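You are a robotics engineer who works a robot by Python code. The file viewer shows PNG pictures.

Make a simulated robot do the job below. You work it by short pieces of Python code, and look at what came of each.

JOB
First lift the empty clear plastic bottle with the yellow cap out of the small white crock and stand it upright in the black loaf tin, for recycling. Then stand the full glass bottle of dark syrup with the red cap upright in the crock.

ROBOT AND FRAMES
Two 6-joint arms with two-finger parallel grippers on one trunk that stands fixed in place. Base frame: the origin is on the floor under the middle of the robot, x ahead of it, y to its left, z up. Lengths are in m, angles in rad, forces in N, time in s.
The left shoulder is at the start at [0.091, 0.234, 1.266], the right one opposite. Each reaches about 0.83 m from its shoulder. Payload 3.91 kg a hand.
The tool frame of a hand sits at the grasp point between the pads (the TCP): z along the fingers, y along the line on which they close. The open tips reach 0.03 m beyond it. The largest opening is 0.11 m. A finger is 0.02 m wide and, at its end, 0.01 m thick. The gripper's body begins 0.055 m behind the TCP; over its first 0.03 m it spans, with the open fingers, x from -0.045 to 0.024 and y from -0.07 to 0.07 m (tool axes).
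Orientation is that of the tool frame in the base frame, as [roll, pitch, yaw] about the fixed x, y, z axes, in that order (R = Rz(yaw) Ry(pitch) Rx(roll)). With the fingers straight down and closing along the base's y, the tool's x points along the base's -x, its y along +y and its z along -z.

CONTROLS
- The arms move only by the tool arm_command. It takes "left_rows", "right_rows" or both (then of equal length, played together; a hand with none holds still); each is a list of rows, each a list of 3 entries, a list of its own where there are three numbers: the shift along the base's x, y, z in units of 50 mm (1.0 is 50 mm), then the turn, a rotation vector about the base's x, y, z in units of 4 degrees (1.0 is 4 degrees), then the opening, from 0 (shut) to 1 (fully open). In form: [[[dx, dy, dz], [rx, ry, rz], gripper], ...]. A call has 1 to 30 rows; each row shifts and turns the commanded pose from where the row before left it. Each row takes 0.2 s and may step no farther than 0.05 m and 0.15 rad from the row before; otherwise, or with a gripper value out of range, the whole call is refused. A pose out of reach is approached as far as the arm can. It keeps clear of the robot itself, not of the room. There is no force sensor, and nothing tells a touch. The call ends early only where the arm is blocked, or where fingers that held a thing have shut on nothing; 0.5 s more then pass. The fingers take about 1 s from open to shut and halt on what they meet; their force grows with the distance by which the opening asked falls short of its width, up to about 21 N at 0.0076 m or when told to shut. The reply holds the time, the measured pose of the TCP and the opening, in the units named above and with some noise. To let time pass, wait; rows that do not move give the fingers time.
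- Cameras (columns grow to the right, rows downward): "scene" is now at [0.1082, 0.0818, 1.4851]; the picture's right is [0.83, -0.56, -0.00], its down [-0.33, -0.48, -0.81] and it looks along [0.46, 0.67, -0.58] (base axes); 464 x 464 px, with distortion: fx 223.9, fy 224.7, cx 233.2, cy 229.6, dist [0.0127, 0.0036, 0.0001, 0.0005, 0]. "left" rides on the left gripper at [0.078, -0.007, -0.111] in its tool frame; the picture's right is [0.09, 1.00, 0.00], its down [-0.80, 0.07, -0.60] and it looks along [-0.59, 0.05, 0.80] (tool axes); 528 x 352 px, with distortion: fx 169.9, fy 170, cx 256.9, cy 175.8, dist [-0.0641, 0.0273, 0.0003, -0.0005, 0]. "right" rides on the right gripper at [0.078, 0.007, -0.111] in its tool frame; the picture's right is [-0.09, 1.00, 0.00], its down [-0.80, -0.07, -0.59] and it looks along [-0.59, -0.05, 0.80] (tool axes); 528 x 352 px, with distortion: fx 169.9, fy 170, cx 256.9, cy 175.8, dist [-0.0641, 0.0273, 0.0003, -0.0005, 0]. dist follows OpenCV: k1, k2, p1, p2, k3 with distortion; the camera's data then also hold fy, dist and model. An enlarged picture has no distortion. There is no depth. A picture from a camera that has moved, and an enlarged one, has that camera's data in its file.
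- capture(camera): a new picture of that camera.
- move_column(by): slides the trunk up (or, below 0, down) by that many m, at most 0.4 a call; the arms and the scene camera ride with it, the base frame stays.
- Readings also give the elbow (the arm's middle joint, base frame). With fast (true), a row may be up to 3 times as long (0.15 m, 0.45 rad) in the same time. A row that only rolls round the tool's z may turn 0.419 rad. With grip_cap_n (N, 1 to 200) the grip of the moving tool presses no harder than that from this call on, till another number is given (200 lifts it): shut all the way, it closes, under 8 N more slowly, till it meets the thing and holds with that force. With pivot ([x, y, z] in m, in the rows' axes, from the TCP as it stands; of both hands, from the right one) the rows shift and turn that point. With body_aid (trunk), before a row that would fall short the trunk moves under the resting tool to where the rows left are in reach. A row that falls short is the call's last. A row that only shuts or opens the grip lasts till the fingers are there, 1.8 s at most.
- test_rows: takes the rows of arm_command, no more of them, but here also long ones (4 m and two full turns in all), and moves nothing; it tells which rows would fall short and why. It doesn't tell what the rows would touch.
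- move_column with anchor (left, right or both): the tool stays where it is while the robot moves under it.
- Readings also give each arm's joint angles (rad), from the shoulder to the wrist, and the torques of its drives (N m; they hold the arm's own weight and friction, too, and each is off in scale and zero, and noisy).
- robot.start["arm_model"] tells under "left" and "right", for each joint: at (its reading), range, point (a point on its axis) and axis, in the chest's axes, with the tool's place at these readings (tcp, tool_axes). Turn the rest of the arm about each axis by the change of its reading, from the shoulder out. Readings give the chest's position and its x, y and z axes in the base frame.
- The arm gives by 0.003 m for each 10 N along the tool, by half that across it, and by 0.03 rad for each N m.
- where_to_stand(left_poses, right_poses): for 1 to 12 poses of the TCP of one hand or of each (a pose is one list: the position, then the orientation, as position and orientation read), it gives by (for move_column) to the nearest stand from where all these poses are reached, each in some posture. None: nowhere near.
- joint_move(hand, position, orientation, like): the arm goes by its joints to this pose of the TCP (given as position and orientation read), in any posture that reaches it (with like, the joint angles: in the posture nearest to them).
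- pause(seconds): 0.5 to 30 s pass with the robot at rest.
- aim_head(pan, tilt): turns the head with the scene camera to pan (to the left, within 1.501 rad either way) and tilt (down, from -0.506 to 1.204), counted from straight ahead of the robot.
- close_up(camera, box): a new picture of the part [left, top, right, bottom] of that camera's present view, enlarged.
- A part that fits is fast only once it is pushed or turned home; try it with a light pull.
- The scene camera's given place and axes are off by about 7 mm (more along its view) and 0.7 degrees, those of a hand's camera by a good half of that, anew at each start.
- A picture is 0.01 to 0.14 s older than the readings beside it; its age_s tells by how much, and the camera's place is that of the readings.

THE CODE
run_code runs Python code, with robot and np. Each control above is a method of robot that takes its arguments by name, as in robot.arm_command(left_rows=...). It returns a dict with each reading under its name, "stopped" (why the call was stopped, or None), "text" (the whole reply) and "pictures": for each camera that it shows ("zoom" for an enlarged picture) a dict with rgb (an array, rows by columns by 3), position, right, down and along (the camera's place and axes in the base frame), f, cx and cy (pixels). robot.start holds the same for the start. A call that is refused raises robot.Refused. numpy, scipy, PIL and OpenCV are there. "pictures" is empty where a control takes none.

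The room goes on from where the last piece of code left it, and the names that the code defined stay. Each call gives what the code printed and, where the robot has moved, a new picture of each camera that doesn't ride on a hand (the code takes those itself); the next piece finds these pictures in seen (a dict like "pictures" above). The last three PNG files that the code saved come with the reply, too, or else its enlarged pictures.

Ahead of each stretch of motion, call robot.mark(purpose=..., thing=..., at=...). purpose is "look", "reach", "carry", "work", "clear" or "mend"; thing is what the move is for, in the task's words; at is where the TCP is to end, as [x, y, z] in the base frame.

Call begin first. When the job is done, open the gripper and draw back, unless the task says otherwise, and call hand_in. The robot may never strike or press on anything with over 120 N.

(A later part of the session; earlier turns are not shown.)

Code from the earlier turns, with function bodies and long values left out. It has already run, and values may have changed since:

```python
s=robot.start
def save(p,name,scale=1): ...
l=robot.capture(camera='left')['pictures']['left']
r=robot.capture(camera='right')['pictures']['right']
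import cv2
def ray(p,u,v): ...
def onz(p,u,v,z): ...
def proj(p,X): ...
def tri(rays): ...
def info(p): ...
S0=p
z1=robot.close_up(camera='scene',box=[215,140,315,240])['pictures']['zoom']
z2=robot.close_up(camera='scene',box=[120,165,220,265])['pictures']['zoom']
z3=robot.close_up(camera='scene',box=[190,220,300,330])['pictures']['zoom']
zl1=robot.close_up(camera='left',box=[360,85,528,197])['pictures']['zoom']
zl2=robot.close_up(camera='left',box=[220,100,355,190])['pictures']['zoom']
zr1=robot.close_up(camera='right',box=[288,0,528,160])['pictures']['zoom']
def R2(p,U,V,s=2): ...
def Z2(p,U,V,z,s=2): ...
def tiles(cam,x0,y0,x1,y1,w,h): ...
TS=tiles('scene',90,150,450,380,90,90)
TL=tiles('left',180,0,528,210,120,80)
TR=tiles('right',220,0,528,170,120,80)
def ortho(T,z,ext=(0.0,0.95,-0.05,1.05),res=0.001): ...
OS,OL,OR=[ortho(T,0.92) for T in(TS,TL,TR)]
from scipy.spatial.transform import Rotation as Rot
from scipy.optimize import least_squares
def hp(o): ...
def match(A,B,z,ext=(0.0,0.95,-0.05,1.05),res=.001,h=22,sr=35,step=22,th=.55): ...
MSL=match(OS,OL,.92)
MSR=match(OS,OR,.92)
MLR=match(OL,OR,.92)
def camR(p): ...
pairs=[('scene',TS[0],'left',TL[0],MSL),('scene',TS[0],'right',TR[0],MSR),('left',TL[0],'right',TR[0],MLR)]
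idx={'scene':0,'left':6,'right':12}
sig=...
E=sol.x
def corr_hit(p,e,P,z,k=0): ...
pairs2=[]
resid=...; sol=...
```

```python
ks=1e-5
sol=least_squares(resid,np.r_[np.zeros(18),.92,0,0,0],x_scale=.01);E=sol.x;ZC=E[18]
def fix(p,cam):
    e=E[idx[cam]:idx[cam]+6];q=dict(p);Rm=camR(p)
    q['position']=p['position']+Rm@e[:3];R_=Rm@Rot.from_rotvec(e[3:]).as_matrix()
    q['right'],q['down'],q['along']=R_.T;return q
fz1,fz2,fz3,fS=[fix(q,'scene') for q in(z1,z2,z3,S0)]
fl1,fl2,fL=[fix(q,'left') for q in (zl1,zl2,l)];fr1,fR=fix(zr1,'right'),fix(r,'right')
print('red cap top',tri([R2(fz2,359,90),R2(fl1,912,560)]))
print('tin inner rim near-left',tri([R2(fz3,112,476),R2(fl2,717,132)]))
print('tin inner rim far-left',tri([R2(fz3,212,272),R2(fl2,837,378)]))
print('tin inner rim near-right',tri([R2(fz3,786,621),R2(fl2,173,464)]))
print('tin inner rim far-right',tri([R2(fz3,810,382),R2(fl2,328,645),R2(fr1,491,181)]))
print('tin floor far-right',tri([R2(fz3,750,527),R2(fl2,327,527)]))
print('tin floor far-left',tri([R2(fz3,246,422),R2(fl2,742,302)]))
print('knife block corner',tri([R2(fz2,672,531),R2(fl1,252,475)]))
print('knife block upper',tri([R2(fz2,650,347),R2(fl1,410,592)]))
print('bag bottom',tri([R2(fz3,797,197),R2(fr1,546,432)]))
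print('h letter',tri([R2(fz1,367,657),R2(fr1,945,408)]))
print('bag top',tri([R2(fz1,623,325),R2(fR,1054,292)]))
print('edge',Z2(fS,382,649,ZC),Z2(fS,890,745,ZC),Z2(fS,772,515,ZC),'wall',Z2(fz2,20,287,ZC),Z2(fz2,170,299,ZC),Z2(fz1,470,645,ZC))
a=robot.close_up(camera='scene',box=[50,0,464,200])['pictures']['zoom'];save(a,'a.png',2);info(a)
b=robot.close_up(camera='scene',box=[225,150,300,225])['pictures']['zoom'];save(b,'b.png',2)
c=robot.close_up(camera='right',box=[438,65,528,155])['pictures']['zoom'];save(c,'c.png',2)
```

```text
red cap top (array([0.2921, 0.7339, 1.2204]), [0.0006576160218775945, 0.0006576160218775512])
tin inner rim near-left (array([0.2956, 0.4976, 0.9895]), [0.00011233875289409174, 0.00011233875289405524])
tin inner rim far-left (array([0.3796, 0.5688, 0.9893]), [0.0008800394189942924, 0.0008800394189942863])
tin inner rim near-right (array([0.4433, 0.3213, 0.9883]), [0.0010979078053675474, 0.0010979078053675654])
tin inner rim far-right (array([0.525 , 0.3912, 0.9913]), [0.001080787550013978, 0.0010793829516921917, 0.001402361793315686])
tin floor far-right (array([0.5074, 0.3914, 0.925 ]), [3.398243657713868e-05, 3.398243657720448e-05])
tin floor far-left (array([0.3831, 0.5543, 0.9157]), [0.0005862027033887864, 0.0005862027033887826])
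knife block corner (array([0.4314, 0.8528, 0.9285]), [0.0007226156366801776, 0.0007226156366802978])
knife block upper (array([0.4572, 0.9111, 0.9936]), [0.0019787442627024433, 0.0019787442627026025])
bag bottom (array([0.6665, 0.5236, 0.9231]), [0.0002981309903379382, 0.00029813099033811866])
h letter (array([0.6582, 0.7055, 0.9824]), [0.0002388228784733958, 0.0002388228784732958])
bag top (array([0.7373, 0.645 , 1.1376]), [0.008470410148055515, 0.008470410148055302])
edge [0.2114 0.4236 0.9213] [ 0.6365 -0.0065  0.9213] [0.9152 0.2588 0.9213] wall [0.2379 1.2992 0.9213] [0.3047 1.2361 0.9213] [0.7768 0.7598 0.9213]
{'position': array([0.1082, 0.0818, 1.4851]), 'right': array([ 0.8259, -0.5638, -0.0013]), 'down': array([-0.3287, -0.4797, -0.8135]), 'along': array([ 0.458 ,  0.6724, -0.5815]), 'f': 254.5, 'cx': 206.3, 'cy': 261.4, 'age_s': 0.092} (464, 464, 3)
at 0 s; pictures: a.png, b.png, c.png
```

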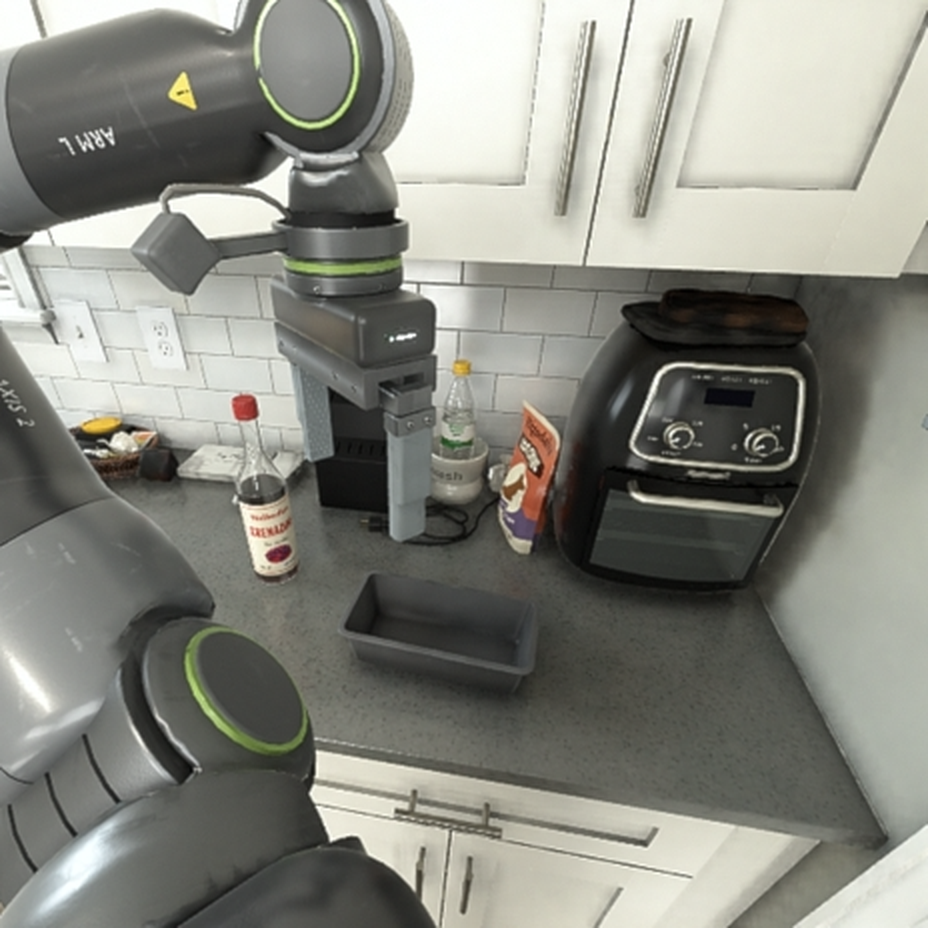

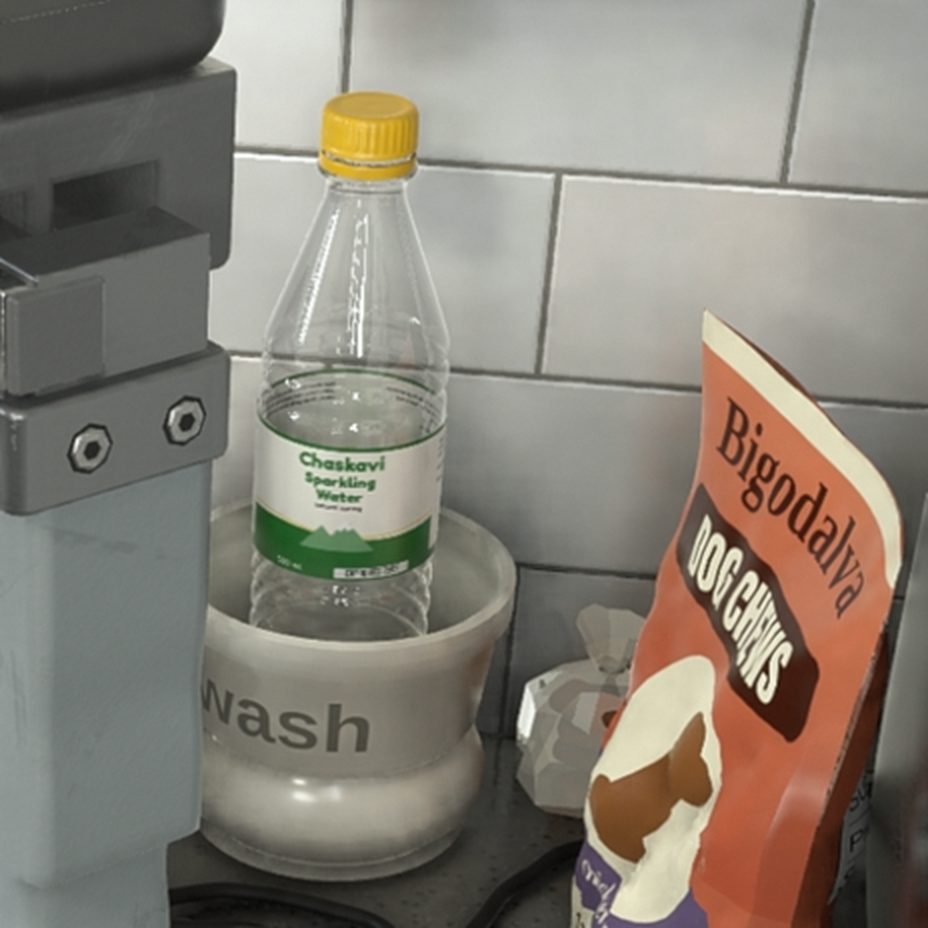

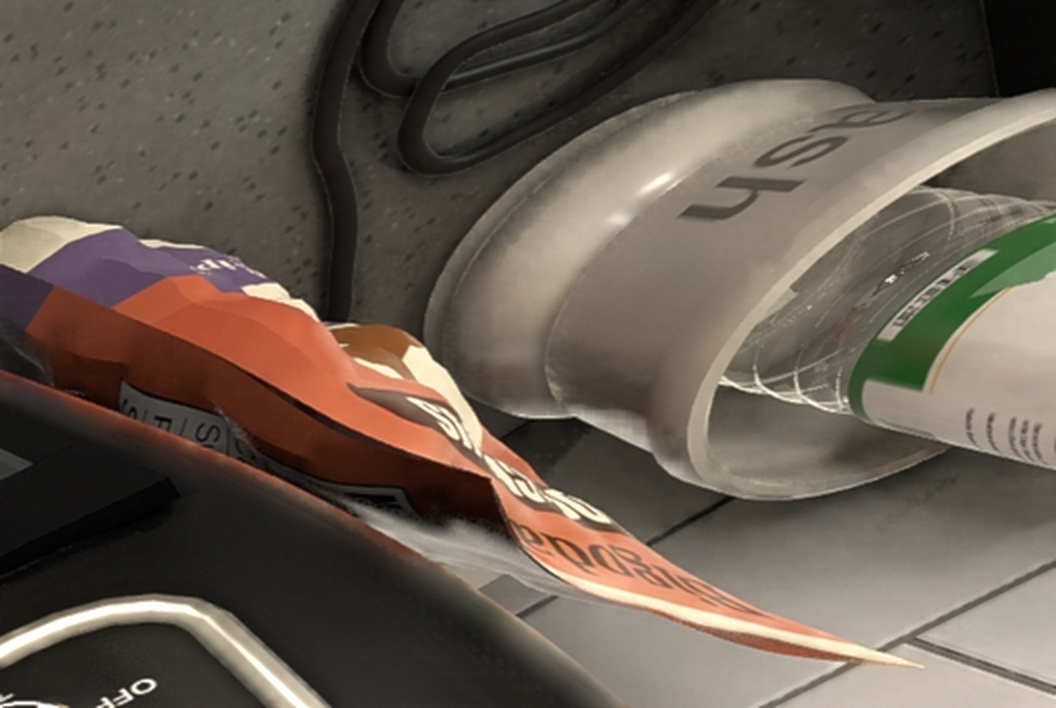

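```python
fa,fb,fc=fix(a,'scene'),fix(b,'scene'),fix(c,'right')
def fitcirc(obs,x0,z=None):
    def f(x):
        zz=x[3] if z is None else z
        return [np.linalg.norm(Z2(p,U,V,zz)[:2]-x[:2])-x[2] for p,U,V in obs]
    s_=least_squares(f,x0);return s_.x,np.abs(s_.fun).max()
rim_in=[(fb,210,608),(fb,260,632),(fb,330,642),(fb,400,639),(fb,460,622),(fb,495,597),(fb,506,572),(fb,490,541),(fb,450,515),(fb,220,515),(fc,706,440),(fc,722,375),(fc,780,292),(fc,860,221),(fc,940,169),(fc,1040,124),(fc,750,486)]
print('rim inner',fitcirc(rim_in,[.68,.76,.05,1.03]))
rim_out=[(fb,516,575),(fb,330,654),(fb,210,622),(fb,460,634),(fb,450,508),(fc,688,430),(fc,770,499),(fc,900,468),(fc,780,268),(fc,940,153)]
print('rim outer',fitcirc(rim_out,[.68,.76,.05,1.03]))
print('base',fitcirc([(fb,210,845),(fb,260,871),(fb,330,882),(fb,400,873),(fb,450,845),(fc,424,330),(fc,450,258),(fc,520,180)],[.68,.76,.05],ZC))
print('bag tip',tri([R2(fb,706,310),R2(fc,923,666)]),'bag front top',tri([R2(fb,893,588),R2(fc,548,567)]))
print('label barcode',tri([R2(fb,408,571),R2(fc,893,340)]),tri([R2(fb,334,579),R2(fc,983,250)]))
print('syrup base',fitcirc([(fz2,415,828),(fz2,450,847),(fz2,490,850),(fz2,540,838),(fz2,575,812),(fl1,99,200),(fl1,125,160),(fl1,170,127),(fl1,205,117)],[.29,.73,.035],ZC))
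# radius of vertical body of revolution from silhouette pixel
def sil(p,U,V,c):
    o,d=R2(p,U,V);t=((c-o[:2])@d[:2])/(d[:2]@d[:2]);X=o+t*d
    return round(float(np.cross(d[:2]/np.linalg.norm(d[:2]),X[:2]-c)),4),round(float(X[2]),4)
cS=np.array([.2921,.7339])
for q in [((309,105),(411,95)),((322,165),(422,155)),((337,190),(414,180)),((356,295),(437,285)),((323,450),(537,440)),((340,520),(545,490)),((402,790),(586,770))]: print([sil(fz2,*u,cS) for u in q])
cP=np.array([.68,.76])
for q in [((323,110),(419,110)),((318,160),(417,165)),((326,190),(408,192)),((264,340),(449,345)),((257,430),(446,430)),((250,610),(431,610))]: print([sil(fb,*u,cP) for u in q])
print(sil(fb,371,103,cP))
print('knife block right corner',Z2(fc,997,92,ZC),Z2(fc,981,0,ZC))
```

```text
rim inner (array([0.6846, 0.7553, 0.0574, 1.0259]), np.float64(0.0013020782619330637))
rim outer (array([0.6826, 0.7544, 0.0628, 1.0262]), np.float64(0.0012883537437207299))
base (array([0.687 , 0.7598, 0.0517]), np.float64(0.0008932589056924387))
bag tip (array([0.7401, 0.6521, 1.1432]), [4.7314084865793305e-06, 4.731408486582373e-06]) bag front top (array([0.7071, 0.5427, 1.1177]), [0.013279865233212493, 0.013279865233212758])
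label barcode (array([0.6867, 0.7233, 1.0387]), [0.002087583645540451, 0.0020875836455403595]) (array([0.6622, 0.7327, 1.0371]), [0.0006052532032829453, 0.0006052532032831287])
syrup base (array([0.2924, 0.7337, 0.0367]), np.float64(0.0003510642543747555))
[(0.0155, 1.2177), (-0.0163, 1.2169)]
[(0.0155, 1.1969), (-0.0163, 1.1959)]
[(0.0125, 1.1876), (-0.0123, 1.1875)]
[(0.0136, 1.1489), (-0.0133, 1.1483)]
[(0.0356, 1.092), (-0.038, 1.0818)]
[(0.0355, 1.0621), (-0.0379, 1.0599)]
[(0.0361, 0.9325), (-0.0359, 0.923)]
[(0.0084, 1.1874), (-0.0223, 1.1886)]
[(0.0091, 1.171), (-0.0229, 1.1708)]
[(0.006, 1.1612), (-0.0206, 1.1617)]
[(0.0242, 1.1087), (-0.038, 1.1101)]
[(0.0253, 1.0758), (-0.0394, 1.0794)]
[(0.0251, 1.0058), (-0.0395, 1.0099)]
(-0.0068, 1.1902)
knife block right corner [0.6442 0.8665 0.9213] [0.6139 0.8361 0.9213]
at 0 s; pictures: none, as the robot has not moved
```

```python
N=np.array([.711,.703,0]);N/=np.linalg.norm(N);T=np.array([-N[1],N[0],0]);Zv=np.array([0,0,1.])
def nt(X): X=np.asarray(X);return np.stack([X@N,X@T,X[...,2]],-1)
def B(n,t,z): return n*N+t*T+z*Zv
d1=robot.close_up(camera='right',box=[408,250,528,352])['pictures']['zoom'];save(d1,'d1.png',2)
d2=robot.close_up(camera='scene',box=[344,60,464,180])['pictures']['zoom'];save(d2,'d2.png',2)
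d3=robot.close_up(camera='left',box=[348,150,528,352])['pictures']['zoom'];save(d3,'d3.png',2)
for U,V in[(420,260),(590,265),(898,275)]:
    o,d=R2(fa,U,V);print([nt(o+d*(n-o@N)/(d@N)) for n in(.72,.76,.79)])
AM=s['arm_model']['left']
def fk(q,chest,A=AM):
    Rm=np.eye(3);t=np.zeros(3);pts=[]
    for i in range(7):
        pt=np.array(A['point'][i]);pts.append(Rm@pt+t)
        if i==2: continue
        ax=np.array(A['axis'][i]);Ri=Rot.from_rotvec(ax/np.linalg.norm(ax)*(q[i]-A['at'][i])).as_matrix()
        t=t+Rm@(pt-Ri@pt);Rm=Rm@Ri
    tcp=Rm@np.array(A['tcp'])+t;Rt=Rm@np.array(A['tool_axes']).T
    cp,ca=chest
    return cp+ca@tcp,ca@Rt,np.array(pts)@ca.T+cp
CH=(np.array(s['chest position']),np.array(s['chest axes']).T)
q0=np.array(s['left_joint angles']);print(fk(q0,CH))
def ori(yaw,tilt,roll=0):
    y,t=np.radians(yaw),np.radians(tilt)
    z=np.array([np.cos(y)*np.cos(t),np.sin(y)*np.cos(t),-np.sin(t)]);x=np.array([np.cos(y)*np.sin(t),np.sin(y)*np.sin(t),np.cos(t)])
    return np.stack([x,np.cross(z,x),z],1)@Rot.from_euler('z',roll,degrees=True).as_matrix()
rng=np.array(AM['range']);J=[0,1,3,4,5,6]
def ik(P,Rt,q,dz=0):
    ch=(CH[0]+[0,0,dz],CH[1])
    def f(x):
        qq=np.zeros(7);qq[J]=x;p_,R_,_=fk(qq,ch)
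        return np.r_[p_-P,.2*Rot.from_matrix(R_@Rt.T).as_rotvec()]
    so=least_squares(f,np.clip(q[J],rng[J,0]+1e-4,rng[J,1]-1e-4),bounds=(rng[J,0],rng[J,1]),max_nfev=60)
    qq=np.zeros(7);qq[J]=so.x
    return qq,np.linalg.norm(so.fun),fk(qq,ch)[2]
def allik(P,Rt,dz=0,n=14):
    out=[];g=np.random.default_rng(0)
    for i in range(n):
        q,e,pts=ik(P,Rt,q0 if i==0 else g.uniform(rng[:,0],rng[:,1]),dz)
        if e<1e-3 and not any(np.abs(q-o[0]).max()<.02 for o in out): out.append((q,pts))
    return out
for name,P,Rt in[('crock',[.685,.756,1.09],ori(44,15)),('tin',B(.6,-.03,1.055),ori(30,15)),('syrup',[.292,.734,1.07],ori(60,15))]:
    print(name)
    for q,pts in allik(np.array(P),Rt): print('  ',q,'elbow',nt(pts[3]),'wrist',nt(pts[5]))
```

```text
[array([0.72  , 0.0814, 1.3939]), array([0.76  , 0.0882, 1.3876]), array([0.79  , 0.0934, 1.3829])]
[array([ 0.72  , -0.091 ,  1.3951]), array([ 0.76  , -0.0958,  1.3889]), array([ 0.79  , -0.0995,  1.3843])]
[array([ 0.72  , -0.3648,  1.3963]), array([ 0.76  , -0.3884,  1.3902]), array([ 0.79  , -0.4061,  1.3856])]
(array([0.252 , 0.3475, 1.3177]), array([[-1.    ,  0.0007,  0.0022],
       [ 0.0007,  1.    ,  0.001 ],
       [-0.0022,  0.001 , -1.    ]]), array([[0.0804, 0.1653, 1.2616],
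       [0.0914, 0.2343, 1.2655],
       [0.0699, 0.3241, 1.3154],
       [0.0351, 0.5307, 1.4442],
       [0.109 , 0.4795, 1.4749],
       [0.2516, 0.3473, 1.5077],
       [0.2517, 0.3474, 1.4527]]))
crock
   [ 0.7643  0.8828  0.      0.6504 -0.0245 -0.4357 -2.4281] elbow [0.5535 0.1301 1.1336] wrist [0.8351 0.0582 1.1391]
tin
   [-0.1194  0.4692  0.      2.407  -0.3636 -1.2377 -2.3857] elbow [0.3176 0.2394 0.9497] wrist [0.4224 0.0165 1.1041]
   [-0.1195  0.4693  0.      2.4071  2.778   1.2377  0.7561] elbow [0.3176 0.2394 0.9497] wrist [0.4225 0.0166 1.1041]
syrup
at 0 s; pictures: d1.png, d2.png, d3.png
```

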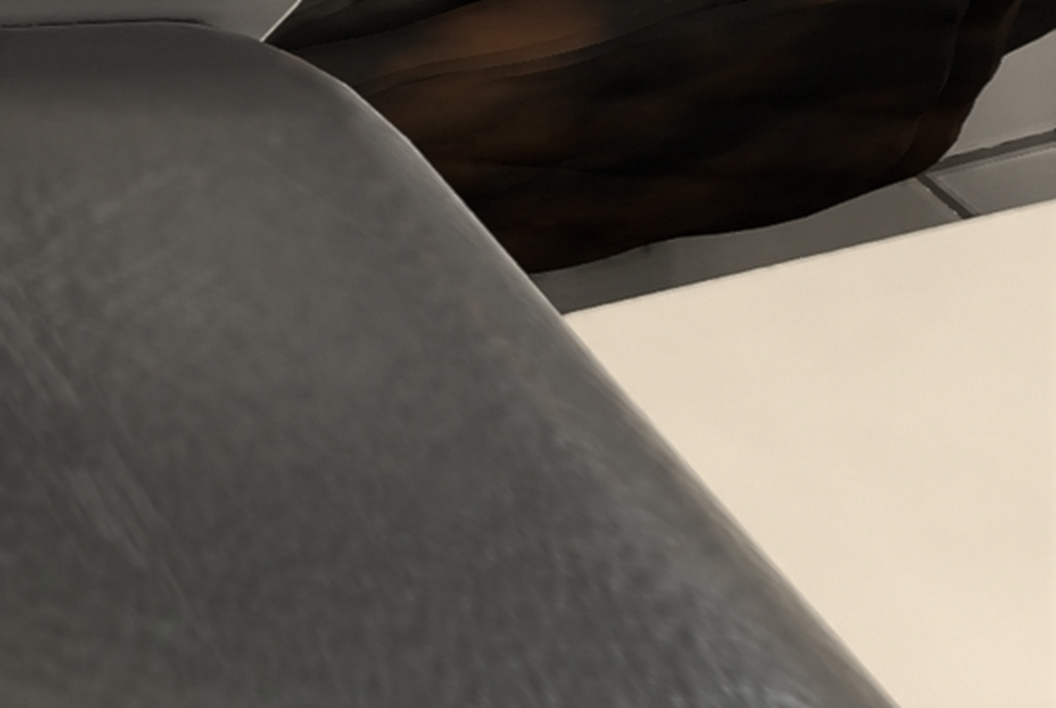

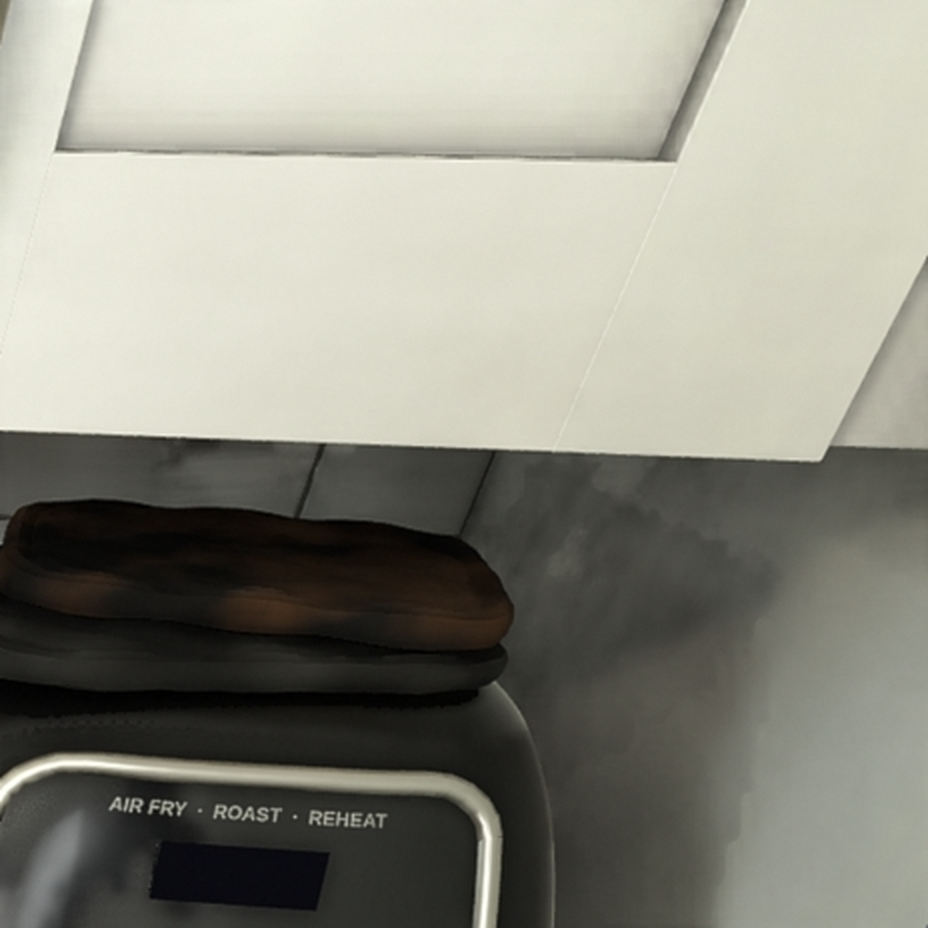

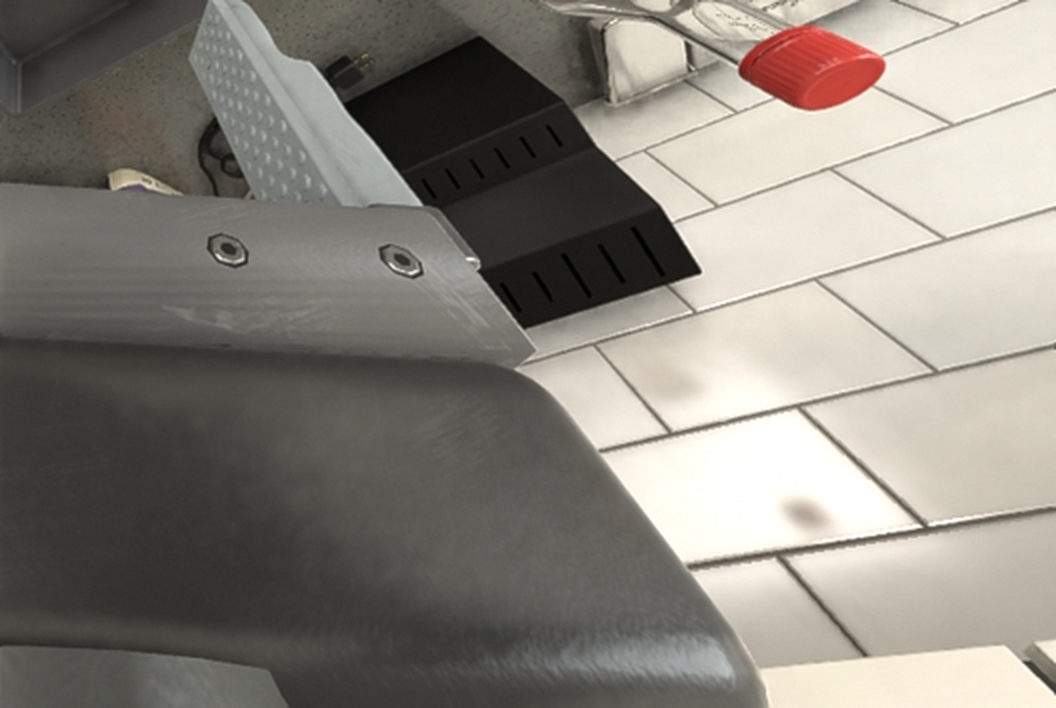

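```python
fd1,fd2,fd3=fix(d1,'right'),fix(d2,'scene'),fix(d3,'left')
def edge(obs):
    A=[];b_=[]
    for p_,U,V in obs:
        o,d=R2(p_,U,V);o=nt(o)[[0,2]];d=nt(d)[[0,2]];d/=np.linalg.norm(d);m=np.array([-d[1],d[0]]);A.append(m);b_.append(m@o)
    return np.linalg.lstsq(np.array(A),np.array(b_),rcond=None)[0]
print('cab edge',edge([(fd1,800,257),(fd2,400,446)]),edge([(fd3,900,655),(fa,420,260)]))
for U,V in[(478,37),(564,100),(598,145),(660,205),(701,272)]:
    o,d=R2(fd3,U,V);print('block',nt(o+d*(.305-o@T)/(d@T)))
qd=np.array([.76,.88,0,.65,0,-.43,-2.43])
for dz in(0,.04,.06,.08,.1):
    print('dz',dz)
    for name,P,Rt in[('crock',[.685,.756,1.08],ori(44,15)),('crock20',[.685,.756,1.08],ori(44,20)),('tin',B(.6,-.03,1.055),ori(25,18)),('syr45',[.292,.734,1.07],ori(45,15)),('syr60',[.292,.734,1.07],ori(60,15)),('syr75',[.292,.734,1.07],ori(75,15)),('syr90',[.292,.734,1.07],ori(90,15)),('pre80',[.275,.635,1.09],ori(80,15))]:
        q,e,pts=ik(np.array(P),Rt,qd,dz);print('  ',name,round(e,4),q.round(2),'elbow',nt(pts[3]).round(3),'wrist',nt(pts[5]).round(3))
```

```text
cab edge [0.7747 1.3856] [0.7482 1.3895]
block [0.9137 0.305  0.9236]
block [0.9067 0.305  1.0368]
block [0.9403 0.305  1.0655]
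block [0.958  0.305  1.1203]
block [1.0177 0.305  1.1486]
dz 0
   crock 0.0 [ 0.76  0.87  0.    0.62 -0.05 -0.41 -2.41] elbow [0.553 0.127 1.131] wrist [0.835 0.058 1.129]
   crock20 0.0 [ 0.8   0.88  0.    0.61  0.11 -0.49 -2.56] elbow [0.557 0.124 1.141] wrist [0.84  0.058 1.145]
   tin 0.0 [-0.13  0.6   0.    2.42 -0.21 -1.24 -2.34] elbow [0.342 0.27  0.973] wrist [0.43  0.031 1.114]
   syr45 0.0393 [-1.15  1.77  0.    1.8  -0.6  -1.16 -0.34] elbow [0.447 0.37  1.334] wrist [0.546 0.302 1.069]
   syr60 0.0277 [-1.1   1.87  0.    1.89 -0.2  -1.29 -0.45] elbow [0.467 0.346 1.348] wrist [0.551 0.254 1.085]
   syr75 0.0105 [-0.95  1.87  0.    1.92  0.12 -1.38 -0.6 ] elbow [0.469 0.343 1.349] wrist [0.569 0.217 1.107]
   syr90 0.0 [-0.55  1.56  0.    1.88  0.18 -1.62 -1.03] elbow [0.44  0.386 1.263] wrist [0.595 0.186 1.119]
   pre80 0.0042 [-0.83  1.87  0.    2.27  0.25 -1.77 -0.62] elbow [0.47  0.342 1.35 ] wrist [0.493 0.148 1.135]
dz 0.04
   crock 0.0 [ 0.79  0.83  0.    0.47 -0.21 -0.28 -2.27] elbow [0.552 0.112 1.167] wrist [0.835 0.058 1.129]
   crock20 0.0 [ 0.81  0.84  0.    0.47  0.03 -0.36 -2.51] elbow [0.556 0.11  1.176] wrist [0.84  0.058 1.145]
   tin 0.0 [-0.2   0.49  0.    2.33 -0.29 -1.08 -2.37] elbow [0.302 0.264 0.997] wrist [0.43  0.031 1.114]
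   syr45 0.0112 [-1.15  1.74  0.    1.78 -0.63 -1.05 -0.34] elbow [0.439 0.379 1.369] wrist [0.542 0.312 1.105]
   syr60 0.0002 [-1.15  1.87  0.    1.87 -0.24 -1.2  -0.4 ] elbow [0.466 0.347 1.387] wrist [0.547 0.268 1.119]
   syr75 0.0 [-0.7   1.51  0.    1.88 -0.06 -1.36 -0.96] elbow [0.419 0.402 1.296] wrist [0.565 0.224 1.119]
   syr90 0.0 [-0.43  1.32  0.    1.83 -0.03 -1.62 -1.2 ] elbow [0.418 0.392 1.224] wrist [0.595 0.186 1.119]
   pre80 0.0 [-0.59  1.38  0.    2.22 -0.09 -1.8  -1.11] elbow [0.406 0.406 1.251] wrist [0.492 0.152 1.139]
dz 0.06
   crock 0.0 [ 0.82  0.81  0.    0.35 -0.41 -0.2  -2.09] elbow [0.554 0.099 1.192] wrist [0.835 0.058 1.129]
   crock20 0.0 [ 0.85  0.82  0.    0.35 -0.04 -0.27 -2.47] elbow [0.557 0.098 1.2  ] wrist [0.84  0.058 1.145]
   tin 0.0 [-0.23  0.45  0.    2.28 -0.32 -1.   -2.37] elbow [0.285 0.261 1.011] wrist [0.43  0.031 1.114]
   syr45 0.0 [-1.09  1.66  0.    1.77 -0.66 -0.97 -0.41] elbow [0.424 0.395 1.373] wrist [0.54  0.316 1.119]
   syr60 0.0 [-0.87  1.53  0.    1.84 -0.32 -1.1  -0.78] elbow [0.409 0.409 1.333] wrist [0.547 0.268 1.119]
   syr75 0.0 [-0.62  1.38  0.    1.85 -0.15 -1.34 -1.07] elbow [0.402 0.409 1.273] wrist [0.565 0.224 1.119]
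   syr90 0.0 [-0.4   1.23  0.    1.79 -0.11 -1.6  -1.25] elbow [0.408 0.388 1.214] wrist [0.595 0.186 1.119]
   pre80 0.0 [-0.55  1.24  0.    2.18 -0.2  -1.76 -1.22] elbow [0.386 0.408 1.229] wrist [0.492 0.152 1.139]
dz 0.08
   crock 0.0025 [ 0.91  0.79  0.    0.12 -1.28 -0.1  -1.27] elbow [0.56  0.077 1.229] wrist [0.833 0.058 1.13 ]
   crock20 0.002 [ 0.94  0.8   0.    0.12 -0.24 -0.12 -2.31] elbow [0.563 0.077 1.238] wrist [0.838 0.058 1.146]
   tin 0.0 [-0.25  0.41  0.    2.23 -0.36 -0.93 -2.37] elbow [0.27  0.258 1.027] wrist [0.43  0.031 1.114]
   syr45 0.0 [-0.93  1.47  0.    1.74 -0.7  -0.85 -0.59] elbow [0.391 0.42  1.346] wrist [0.54  0.316 1.119]
   syr60 0.0 [-0.77  1.39  0.    1.81 -0.38 -1.06 -0.91] elbow [0.388 0.42  1.309] wrist [0.547 0.268 1.119]
   syr75 0.0 [-0.57  1.27  0.    1.81 -0.22 -1.31 -1.14] elbow [0.389 0.409 1.258] wrist [0.565 0.224 1.119]
   syr90 0.0 [-0.37  1.15  0.    1.75 -0.18 -1.57 -1.28] elbow [0.4   0.383 1.208] wrist [0.595 0.186 1.119]
   pre80 0.0 [-0.52  1.13  0.    2.14 -0.29 -1.72 -1.29] elbow [0.369 0.404 1.214] wrist [0.492 0.152 1.139]
dz 0.1
   crock 0.0095 [ 0.89  0.77  0.    0.12 -1.49 -0.1  -1.04] elbow [0.557 0.078 1.24 ] wrist [0.827 0.059 1.133]
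   crock20 0.0086 [ 0.91  0.79  0.    0.12 -0.43 -0.1  -2.11] elbow [0.56  0.077 1.248] wrist [0.832 0.059 1.148]
   tin 0.0 [-0.26  0.37  0.    2.18 -0.4  -0.86 -2.36] elbow [0.257 0.254 1.043] wrist [0.43  0.031 1.114]
   syr45 0.0 [-0.84  1.35  0.    1.7  -0.74 -0.78 -0.7 ] elbow [0.372 0.429 1.327] wrist [0.54  0.316 1.119]
   syr60 0.0 [-0.7   1.28  0.    1.76 -0.43 -1.02 -1.  ] elbow [0.372 0.422 1.293] wrist [0.547 0.268 1.119]
   syr75 0.0 [-0.53  1.18  0.    1.77 -0.28 -1.28 -1.19] elbow [0.378 0.405 1.248] wrist [0.565 0.224 1.119]
   syr90 0.0 [-0.34  1.08  0.    1.7  -0.25 -1.53 -1.3 ] elbow [0.392 0.376 1.205] wrist [0.595 0.186 1.119]
   pre80 0.0 [-0.5   1.04  0.    2.1  -0.37 -1.67 -1.34] elbow [0.353 0.398 1.206] wrist [0.492 0.152 1.139]
at 0 s; pictures: none, as the robot has not moved
```

```python
def sdbox(P,lo,hi):
    lo,hi=np.array(lo),np.array(hi);d=np.maximum(lo-P,P-hi);return np.linalg.norm(np.maximum(d,0),axis=-1)+np.minimum(d.max(-1),0)
def sdcyl(P,c,r_,z0,z1):
    d=np.stack([np.linalg.norm(P[...,:2]-c,axis=-1)-r_,np.maximum(z0-P[...,2],P[...,2]-z1)],-1);return np.linalg.norm(np.maximum(d,0),axis=-1)+np.minimum(d.max(-1),0)
cC=np.array([.685,.756]);cS=np.array([.2923,.7338])
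OBS={'counter':lambda P:sdbox(nt(P),[.445,-.5,0],[1.2,2,.921]),
'cab':lambda P:sdbox(nt(P),[.745,-.5,1.383],[1.2,1.0,2.2]),
'handles':lambda P:sdbox(nt(P),[.71,-.16,1.43],[.8,-.03,1.7]),
'wall':lambda P:1.084-nt(P)[...,0],
'block':lambda P:np.minimum(sdbox(nt(P),[.905,.16,.9],[1.09,.305,1.065]),sdbox(nt(P),[.945,.16,.9],[1.09,.305,1.15])),
'bag':lambda P:np.minimum(sdbox(nt(P),[.835,-.12,.9],[1,-.056,1.145]),sdbox(nt(P),[.86,-.12,.9],[1,-.04,1.04])),
'fryer':lambda P:sdbox(nt(P),[.76,-.45,.9],[1.09,-.12,1.34]),
'tin':lambda P:sdbox(nt(P),[.53,-.11,.9],[.68,.16,.992]),
'crock':lambda P:sdcyl(P,cC,.063,.9,1.027),
'syrup':lambda P:np.minimum(sdcyl(P,cS,.037,.9,1.12),sdcyl(P,cS,.017,.9,1.221))}
def handpts(gap=.11):
    L=[]
    for sgn in(1,-1):
        for z in np.linspace(-.055,.03,6):
            for x in(-.01,.01):
                for y in (gap/2,gap/2+(.01 if z>0 else .017)): L.append([x,sgn*y,z,0])
    for z in(-.055,-.07,-.085,-.12):
        for x in(-.045,-.01,.024):
            for y in np.linspace(-.072,.072,9): L.append([x,y,z,0])
    L+=[[.088,-.007,-.125,.032],[0,0,-.14,.045],[0,0,-.19,.058]]
    return np.array(L)
def armpts(q,dz,gap=.11):
    p_,R_,pts=fk(q,(CH[0]+[0,0,dz],CH[1]));H=handpts(gap)
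    P=[np.c_[H[:,:3]@R_.T+p_,H[:,3]]]
    for a_,b_,r_ in[(pts[1],pts[3],.068),(pts[3],pts[4],.062),(pts[4],pts[5],.055)]:
        P.append(np.c_[np.linspace(a_,b_,8),np.full(8,r_)])
    return np.vstack(P)
def clear(q,dz,gap=.11,skip=(),k=3):
    P=armpts(q,dz,gap);d={n:round(float((f(P[:,:3])-P[:,3]).min()),3) for n,f in OBS.items() if n not in skip}
    return sorted(d.items(),key=lambda x:x[1])[:k]
dz=.04
Ppre=B(.86,.056,1.115);Rg=ori(44.7,20)
qp,e,_=ik(Ppre,Rg,qd,dz);print(qp,e)
for u in np.linspace(0,1,11):
    q=q0+(qp-q0)*u;p_,R_,pts=fk(q,(CH[0]+[0,0,dz],CH[1]));print(round(u,1),nt(p_).round(3),nt(R_[:,2]).round(2),'el',nt(pts[3]).round(2),clear(q,dz))
eul=lambda R_:[float(x) for x in Rot.from_matrix(R_).as_euler('xyz')]
pose=lambda P,R_:[float(x) for x in P]+eul(R_)
print(robot.where_to_stand(left_poses=[pose([.685,.756,1.08],Rg),pose([.685,.756,1.2],Rg),pose(B(.6,-.03,1.05),ori(5,20)),pose([.292,.734,1.07],ori(82,16)),pose([.292,.734,1.10],ori(82,16))])['text'])
```

```text
[ 0.2222  0.9984  0.      1.6069  0.0248 -1.0336 -2.0997] 3.2698268095343245e-10
0.0 [0.424 0.07  1.358] [ 0. -0. -1.] el [0.4  0.35 1.48] [('handles', 0.236), ('cab', 0.239), ('syrup', 0.324)]
0.1 [0.427 0.003 1.363] [-0.17 -0.34 -0.92] el [0.43 0.35 1.46] [('handles', 0.204), ('cab', 0.217), ('fryer', 0.296)]
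0.2 [ 0.439 -0.054  1.388] [-0.3  -0.63 -0.71] el [0.46 0.34 1.43] [('handles', 0.175), ('cab', 0.191), ('syrup', 0.257)]
0.3 [ 0.469 -0.097  1.424] [-0.34 -0.85 -0.41] el [0.48 0.33 1.4 ] [('handles', 0.143), ('cab', 0.154), ('syrup', 0.218)]
0.4 [ 0.521 -0.121  1.458] [-0.25 -0.97 -0.08] el [0.5  0.32 1.36] [('handles', 0.112), ('cab', 0.119), ('syrup', 0.183)]
0.5 [ 0.593 -0.125  1.476] [-0.04 -0.98  0.2 ] el [0.51 0.31 1.32] [('handles', 0.051), ('cab', 0.084), ('fryer', 0.152)]
0.6 [ 0.678 -0.11   1.467] [ 0.26 -0.89  0.37] el [0.52 0.3  1.28] [('handles', -0.013), ('cab', 0.011), ('fryer', 0.099)]
0.7 [ 0.761 -0.079  1.422] [ 0.57 -0.72  0.38] el [0.52 0.29 1.24] [('cab', -0.073), ('handles', -0.01), ('fryer', 0.047)]
0.8 [ 0.827 -0.037  1.342] [ 0.83 -0.5   0.24] el [0.51 0.28 1.2 ] [('cab', 0.006), ('fryer', 0.011), ('handles', 0.03)]
0.9 [0.863 0.01  1.235] [ 0.97 -0.25 -0.02] el [0.5  0.27 1.16] [('cab', 0.024), ('fryer', 0.059), ('bag', 0.061)]
1.0 [0.86  0.056 1.115] [ 0.94  0.   -0.34] el [0.48 0.26 1.12] [('bag', 0.04), ('block', 0.053), ('tin', 0.086)]
by: None
at 0 s; pictures: scene
```

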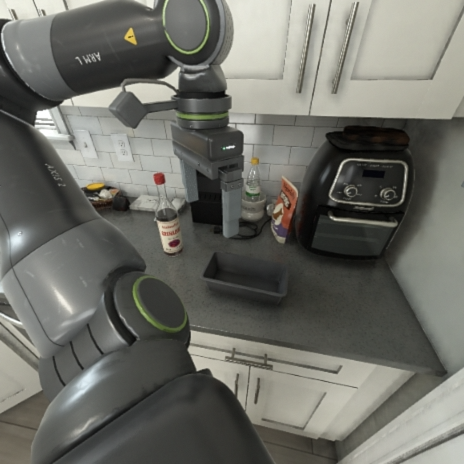

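```python
for name,P,R_ in[('crock20',[.685,.756,1.08],Rg),('crock15',[.685,.756,1.08],ori(44.7,15)),('crock10',[.685,.756,1.08],ori(44.7,10)),('crock30',[.685,.756,1.08],ori(44.7,30)),('crockhi',[.685,.756,1.2],Rg),('pre',Ppre,Rg),('tin5',B(.6,-.03,1.05),ori(5,20)),('tin25',B(.6,-.03,1.05),ori(25,20)),('tin45',B(.6,-.03,1.05),ori(45,20)),('syr82',[.292,.734,1.07],ori(82,16)),('syr82hi',[.292,.734,1.10],ori(82,16)),('syr90',[.292,.734,1.07],ori(90,16)),('syr65',[.292,.734,1.07],ori(65,16))]:
    print(name,robot.where_to_stand(left_poses=[pose(P,R_)])['text'])
P0=np.array(s['left_position']);R0=Rot.from_euler('xyz',s['left_orientation']).as_matrix()
def row(Pa,Ra,Pb,Rb,g): return [[float(x) for x in (Pb-Pa)/.05],[float(x) for x in Rot.from_matrix(Rb@Ra.T).as_rotvec(degrees=True)/4],float(g)]
print(robot.test_rows(left_rows=[row(P0,R0,Ppre,Rg,1),row(Ppre,Rg,np.array([.685,.756,1.08]),Rg,1)])['text'])
```

```text
crock20 by: None
crock15 by: -0.1
crock10 by: -0.1
crock30 by: None
crockhi by: None
pre by: 0.0
tin5 by: 0.0
tin25 by: 0.0
tin45 by: 0.0
syr82 by: 0.1
syr82hi by: 0.1
syr90 by: 0.0
syr65 by: 0.1
left hand would fall short: row 1, 2 (row 1: joint 6 at its end (1 is at the shoulder); short by 0.389 m and 2.059 rad; another posture of the arm reaches the last pose; with body_aid the robot looks for a place from which the rows are in reach)
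at 0 s; pictures: scene
```

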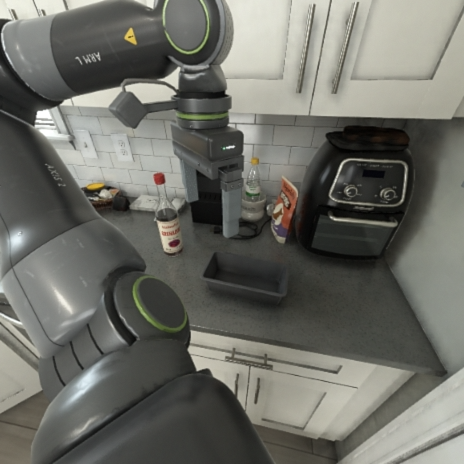

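```python
def sdseg(P,a_,b_,r_):
    a_,b_=np.array(a_),np.array(b_);u=np.clip((P-a_)@(b_-a_)/((b_-a_)@(b_-a_)),0,1);return np.linalg.norm(P-a_-u[:,None]*(b_-a_),axis=1)-r_
OBS['rarm']=lambda P:np.minimum.reduce([sdseg(P,[.09,-.23,1.29],[.595,.08,1.55],.07),sdseg(P,[.597,.08,1.55],[.599,.082,1.38],.08),sdseg(P,[.51,.09,1.48],[.59,.08,1.48],.035)])
res=[]
for n in(.55,.6,.65,.7):
  for t in (.056,.09):
    for z in(1.12,1.16,1.2):
      for tilt in(20,35,50,65):
        P=B(n,t,z);R_=ori(44.7,tilt);q1,e,pts=ik(P,R_,qp,0)
        if e>1e-4: continue
        cl=[];dev=0;L=0;pl=None
        for u in np.linspace(0,1,13):
            q=q0+(q1-q0)*u;cl.append(clear(q,0,k=1)[0]);p_=fk(q,CH)[0];dev=max(dev,sdseg(p_[None],P0,P,0)[0])
            if pl is not None:L+=np.linalg.norm(p_-pl)
            pl=p_
        mar=np.minimum(q1-rng[:,0],rng[:,1]-q1)[J].min()
        res.append((round(L+np.linalg.norm(Ppre-P),3),n,t,z,tilt,min(cl,key=lambda x:x[1]),round(dev,3),round(mar,2),q1.round(2)))
for x in sorted([x for x in res if x[5][1]>.06 and x[7]>.12],key=lambda x:x[0])[:25]:print(*x)
```

```text
0.856 0.7 0.09 1.12 20 ('fryer', 0.066) 0.229 0.25 [-0.26  1.49  0.    2.26  0.11 -1.37 -1.48]
0.939 0.65 0.056 1.12 35 ('handles', 0.074) 0.239 0.13 [-0.02  1.39  0.    2.38  0.47 -1.64 -1.66]
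1.006 0.6 0.056 1.12 65 ('fryer', 0.081) 0.243 0.22 [-0.01  1.77  0.    2.3   1.27 -1.41 -1.58]
at 0 s; pictures: none, as the robot has not moved
```

```python
from scipy.optimize import minimize
import time
qp,e,_=ik(Ppre,Rg,qd,0)
def evalq(x,verbose=False):
    q1=np.zeros(7);q1[J]=x;P,R1,_=fk(q1,CH);L=0;A=0;pen=0;pl=None;dev=0
    for u in np.linspace(0,1,7):
        q=q0+(q1-q0)*u;p_,R_,_=fk(q,CH)
        if pl is not None:
            L+=np.linalg.norm(p_-pl);A+=Rot.from_matrix(R_@Rl.T).magnitude();c_=clear(q,0,k=1)[0];pen+=max(0,.09-c_[1])**2
            dev=max(dev,sdseg(p_[None],P0,P,0)[0])
            if verbose:print(nt(p_).round(3),nt(R_[:,2]).round(2),c_)
        pl,Rl=p_,R_
    L+=np.linalg.norm(Ppre-P);A+=Rot.from_matrix(Rg@R1.T).magnitude()
    if verbose:print(L,A,dev)
    return L+.12*A+200*pen+200*max(0,dev-.15)**2+200*max(0,nt(P)[0]-.74)**2
t0=time.time()
so=minimize(evalq,[0,1.45,2.25,.1,-.9,-1.5],bounds=[(-1,2.5),(0,1.5),(.3,2.36),(-2.5,2.5),(-1.8,-.6),(-2.8,2.8)],method='L-BFGS-B',options={'maxiter':40})
print(so.x,so.fun,time.time()-t0);evalq(so.x,True)
```

```text
[-0.4285  1.5     2.1236 -0.9995 -0.6    -1.6703] 1.1787835339909905 4.8340044021606445
[ 0.448 -0.007  1.285] [-0.12 -0.33 -0.94] ('handles', 0.196)
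[ 0.478 -0.07   1.263] [-0.17 -0.62 -0.77] ('handles', 0.157)
[ 0.521 -0.108  1.245] [-0.1  -0.85 -0.52] ('rarm', 0.139)
[ 0.575 -0.114  1.225] [ 0.1  -0.96 -0.27] ('fryer', 0.136)
[ 0.632 -0.081  1.196] [ 0.39 -0.92 -0.06] ('fryer', 0.083)
[ 0.675 -0.009  1.16 ] [ 0.68 -0.73  0.09] ('tin', 0.073)
0.643339388717673 3.8987019262817912 0.1421595491696599
at 0 s; pictures: none, as the robot has not moved
```

```python
res=[]
for n in(.68,.70,.72,.74):
  for t in (0.02,.056,.09):
    for z in(1.12,1.15):
     for yaw in(15,25,35):
      for tilt in(10,20):
        P=B(n,t,z);R_=ori(yaw,tilt);q1,e,pts=ik(P,R_,qp,0)
        if e>1e-4: continue
        cl=[];dev=0;L=0;pl=None
        for u in np.linspace(0,1,13):
            q=q0+(q1-q0)*u;cl.append(clear(q,0,k=1,skip=('tin',))[0]);p_=fk(q,CH)[0];dev=max(dev,sdseg(p_[None],P0,P,0)[0])
            if pl is not None:L+=np.linalg.norm(p_-pl)
            pl=p_
        mar=np.minimum(q1-rng[:,0],rng[:,1]-q1)[J].min()
        res.append((round(L+np.linalg.norm(Ppre-P),3),n,t,z,yaw,tilt,min(cl,key=lambda x:x[1]),round(dev,3),round(mar,2),q1.round(2)))
for x in sorted([x for x in res if x[6][1]>.06 and x[8]>.12 and x[7]<.19 and x[9][1]<1.65],key=lambda x:x[0])[:25]:print(*x)
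print('fryer knob',nt(tri([R2(fa,679,437),R2(fR,823,323)])[0]),'display',nt(tri([R2(fa,705,389),R2(fR,857,391)])[0]),'handle',nt(tri([R2(fa,636,495),R2(fr1,520,553)])[0]))
```

```text
0.724 0.7 0.02 1.12 15 10 ('fryer', 0.064) 0.185 0.34 [-0.35  1.46  0.    2.17 -0.26 -0.77 -1.43]
0.727 0.68 0.02 1.12 15 10 ('fryer', 0.075) 0.183 0.27 [-0.4   1.48  0.    2.24 -0.3  -0.84 -1.38]
fryer knob [ 0.7559 -0.2405  1.2015] display [ 0.7878 -0.2618  1.2533] handle [ 0.7337 -0.2043  1.1273]
at 0 s; pictures: none, as the robot has not moved
```

```python
print([nt(Z2(fa,U,V,1.127)) for U,V in[(636,495),(700,505),(778,513)]],[nt(Z2(fr1,U,V,1.127)) for U,V in[(520,553),(320,678)]])
OBS['fryer']=lambda P:np.minimum.reduce([sdbox(nt(P),[.745,-.45,.9],[1.09,-.15,1.23]),sdbox(nt(P),[.78,-.45,.9],[1.09,-.12,1.35]),sdbox(nt(P),[.69,-.45,1.1],[.8,-.19,1.15])])
P1=B(.68,.02,1.13);R1=ori(15,10);q1,e,_=ik(P1,R1,qp,0);print(q1,e)
for u in np.linspace(0,1,11):
    q=q0+(q1-q0)*u;p_,R_,pts=fk(q,CH);print(round(u,1),nt(p_).round(3),nt(R_[:,2]).round(2),'el',nt(pts[3]).round(2),round(sdseg(p_[None],P0,P1,0)[0],3),clear(q,0))
q=q1
for u in np.linspace(0,1,7):
    P=P1+(Ppre-P1)*u;q,e,pts=ik(P,ori(15+30*u,10+10*u),q,0);print(q.round(2),round(e,4),clear(q,0))
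```

```text
[array([ 0.7339, -0.2045,  1.127 ]), array([ 0.7249, -0.2804,  1.127 ]), array([ 0.7245, -0.3709,  1.127 ])] [array([ 0.7341, -0.2042,  1.127 ]), array([ 0.7233, -0.3004,  1.127 ])]
[-0.4331  1.5744  0.      2.2508 -0.3126 -0.8612 -1.2733] 1.4991583724802303e-12
0.0 [0.424 0.07  1.318] [ 0. -0. -1.] el [0.4  0.35 1.44] 0.005 [('handles', 0.237), ('cab', 0.239), ('rarm', 0.251)]
0.1 [0.423 0.019 1.297] [-0.14 -0.21 -0.97] el [0.42 0.34 1.43] 0.053 [('handles', 0.218), ('rarm', 0.226), ('cab', 0.227)]
0.2 [ 0.424 -0.028  1.285] [-0.25 -0.42 -0.87] el [0.44 0.34 1.42] 0.098 [('handles', 0.193), ('rarm', 0.203), ('cab', 0.215)]
0.3 [ 0.432 -0.069  1.28 ] [-0.31 -0.61 -0.73] el [0.45 0.33 1.4 ] 0.136 [('rarm', 0.166), ('handles', 0.173), ('cab', 0.195)]
0.4 [ 0.451 -0.101  1.277] [-0.3  -0.78 -0.56] el [0.46 0.33 1.39] 0.163 [('rarm', 0.131), ('handles', 0.163), ('cab', 0.179)]
0.5 [ 0.482 -0.123  1.272] [-0.2  -0.9  -0.38] el [0.47 0.33 1.36] 0.179 [('rarm', 0.116), ('handles', 0.153), ('cab', 0.169)]
0.6 [ 0.523 -0.13   1.262] [-0.03 -0.97 -0.24] el [0.48 0.34 1.34] 0.18 [('rarm', 0.138), ('cab', 0.154), ('handles', 0.158)]
0.7 [ 0.57  -0.12   1.242] [ 0.2  -0.97 -0.14] el [0.48 0.35 1.32] 0.164 [('fryer', 0.114), ('cab', 0.152), ('handles', 0.159)]
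0.8 [ 0.617 -0.091  1.212] [ 0.45 -0.89 -0.11] el [0.47 0.35 1.3 ] 0.129 [('fryer', 0.082), ('cab', 0.153), ('syrup', 0.153)]
0.9 [ 0.656 -0.044  1.174] [ 0.68 -0.73 -0.12] el [0.46 0.36 1.28] 0.073 [('fryer', 0.103), ('bag', 0.119), ('tin', 0.134)]
1.0 [0.68 0.02 1.13] [ 0.86 -0.49 -0.17] el [0.45 0.38 1.26] 0.0 [('tin', 0.103), ('fryer', 0.12), ('bag', 0.148)]
[-0.43  1.57  0.    2.25 -0.31 -0.86 -1.27] 0.0 [('tin', 0.103), ('fryer', 0.12), ('bag', 0.148)]
[-0.3   1.46  0.    2.18 -0.14 -0.87 -1.5 ] 0.0 [('fryer', 0.101), ('tin', 0.103), ('bag', 0.121)]
[-0.18  1.36  0.    2.09 -0.01 -0.91 -1.69] 0.0 [('fryer', 0.086), ('bag', 0.088), ('tin', 0.102)]
[-0.07  1.28  0.    2.    0.07 -0.97 -1.84] 0.0 [('bag', 0.056), ('fryer', 0.087), ('tin', 0.102)]
[ 0.04  1.2   0.    1.9   0.11 -1.02 -1.95] 0.0 [('bag', 0.034), ('fryer', 0.093), ('block', 0.096)]
[ 0.15  1.13  0.    1.78  0.12 -1.07 -2.04] 0.0 [('bag', 0.036), ('block', 0.073), ('tin', 0.093)]
[ 0.26  1.07  0.    1.65  0.1  -1.11 -2.12] 0.0 [('bag', 0.04), ('block', 0.053), ('tin', 0.078)]
at 0 s; pictures: none, as the robot has not moved
```

```python
P1=B(.68,.025,1.118);R1=ori(16,10);q1,e,_=ik(P1,R1,qp,0);print(q1,e)
robot.mark(purpose='reach',thing='empty clear plastic bottle with the yellow cap',at=[.682,.753,1.085])
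last=robot.joint_move(hand='left',position=[float(x) for x in P1],orientation=eul(R1),like=[float(x) for x in q1])
print(last['text'])
l1=robot.capture(camera='left')['pictures']['left'];save(l1,'l1.png',2)
```

```text
[-0.4181  1.489   0.      2.2424 -0.3124 -0.8541 -1.3538] 9.858309189162714e-11
t: 4.7
left_position: [0.4661, 0.4957, 1.1179]
left_orientation: [-3.135, -1.399, 0.273]
left_finger_gap: 0.1099
left_joint angles: [-0.431, 1.506, 0.0, 2.258, -0.328, -0.873, -1.332]
left_joint torques: [5.72, 15.51, 0.17, 1.73, -0.57, -0.38, 0.0]
left_elbow: [0.0483, 0.5827, 1.241]
right_position: [0.5994, 0.0817, 1.3564]
right_orientation: [-3.139, -0.005, 3.141]
right_finger_gap: 0.11
right_joint angles: [2.117, -0.122, 0.0, 0.07, 0.478, -2.021, 0.571]
right_joint torques: [23.37, 9.79, 0.39, 6.57, -0.04, -0.1, -0.09]
right_elbow: [0.3622, -0.0564, 1.4376]
trunk travel left (down, up): [-0.757, 0.183]
chest position: [0.0046, 0.0038, 1.2633]
chest axes: [[1.0, 0.0, -0.0035], [0.0, 1.0, -0.0028], [0.0035, 0.0028, 1.0]]
head pan, tilt: [0.972, 0.616]
at 5 s; pictures: scene, l1.png
```

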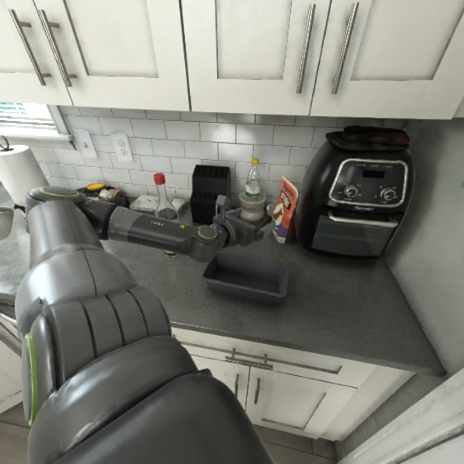

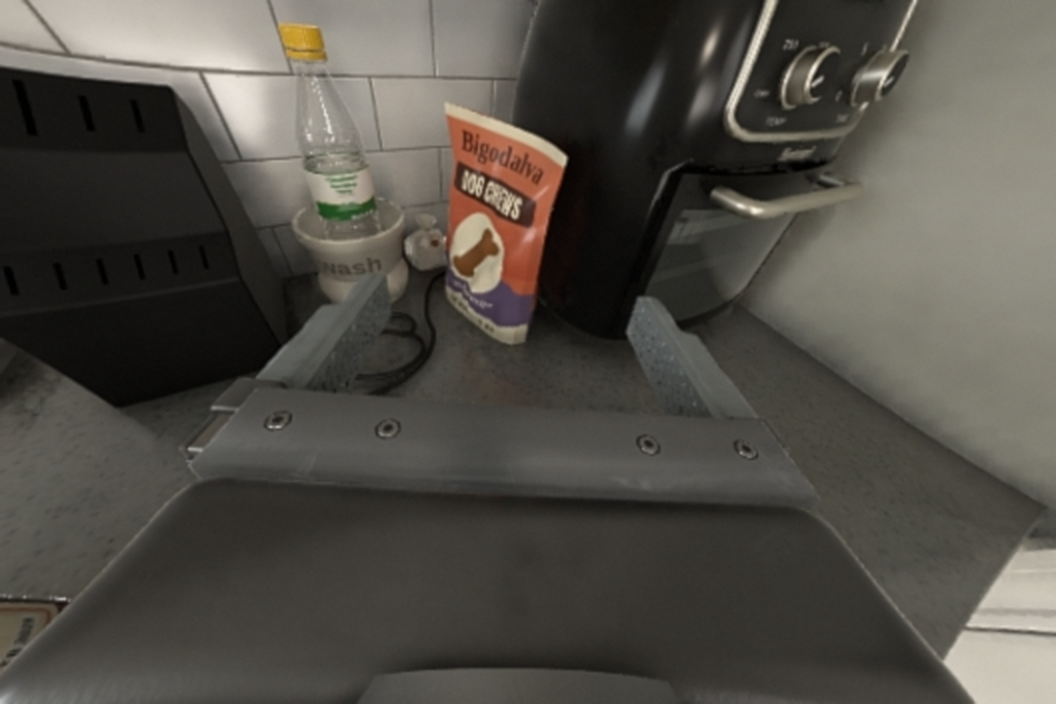

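```python
def cu(cam,box,name=None):
    p_=robot.close_up(camera=cam,box=box)['pictures']['zoom']
    if name: save(p_,name,2)
    return fix(p_,cam)
e1=cu('left',[100,5,235,95],'e1.png');e2=cu('left',[110,72,245,162],'e2.png');e3=cu('scene',[215,150,295,230],'e3.png')
fl_1=fix(l1,'left')
```

```text
at 5 s; pictures: e1.png, e2.png, e3.png
```

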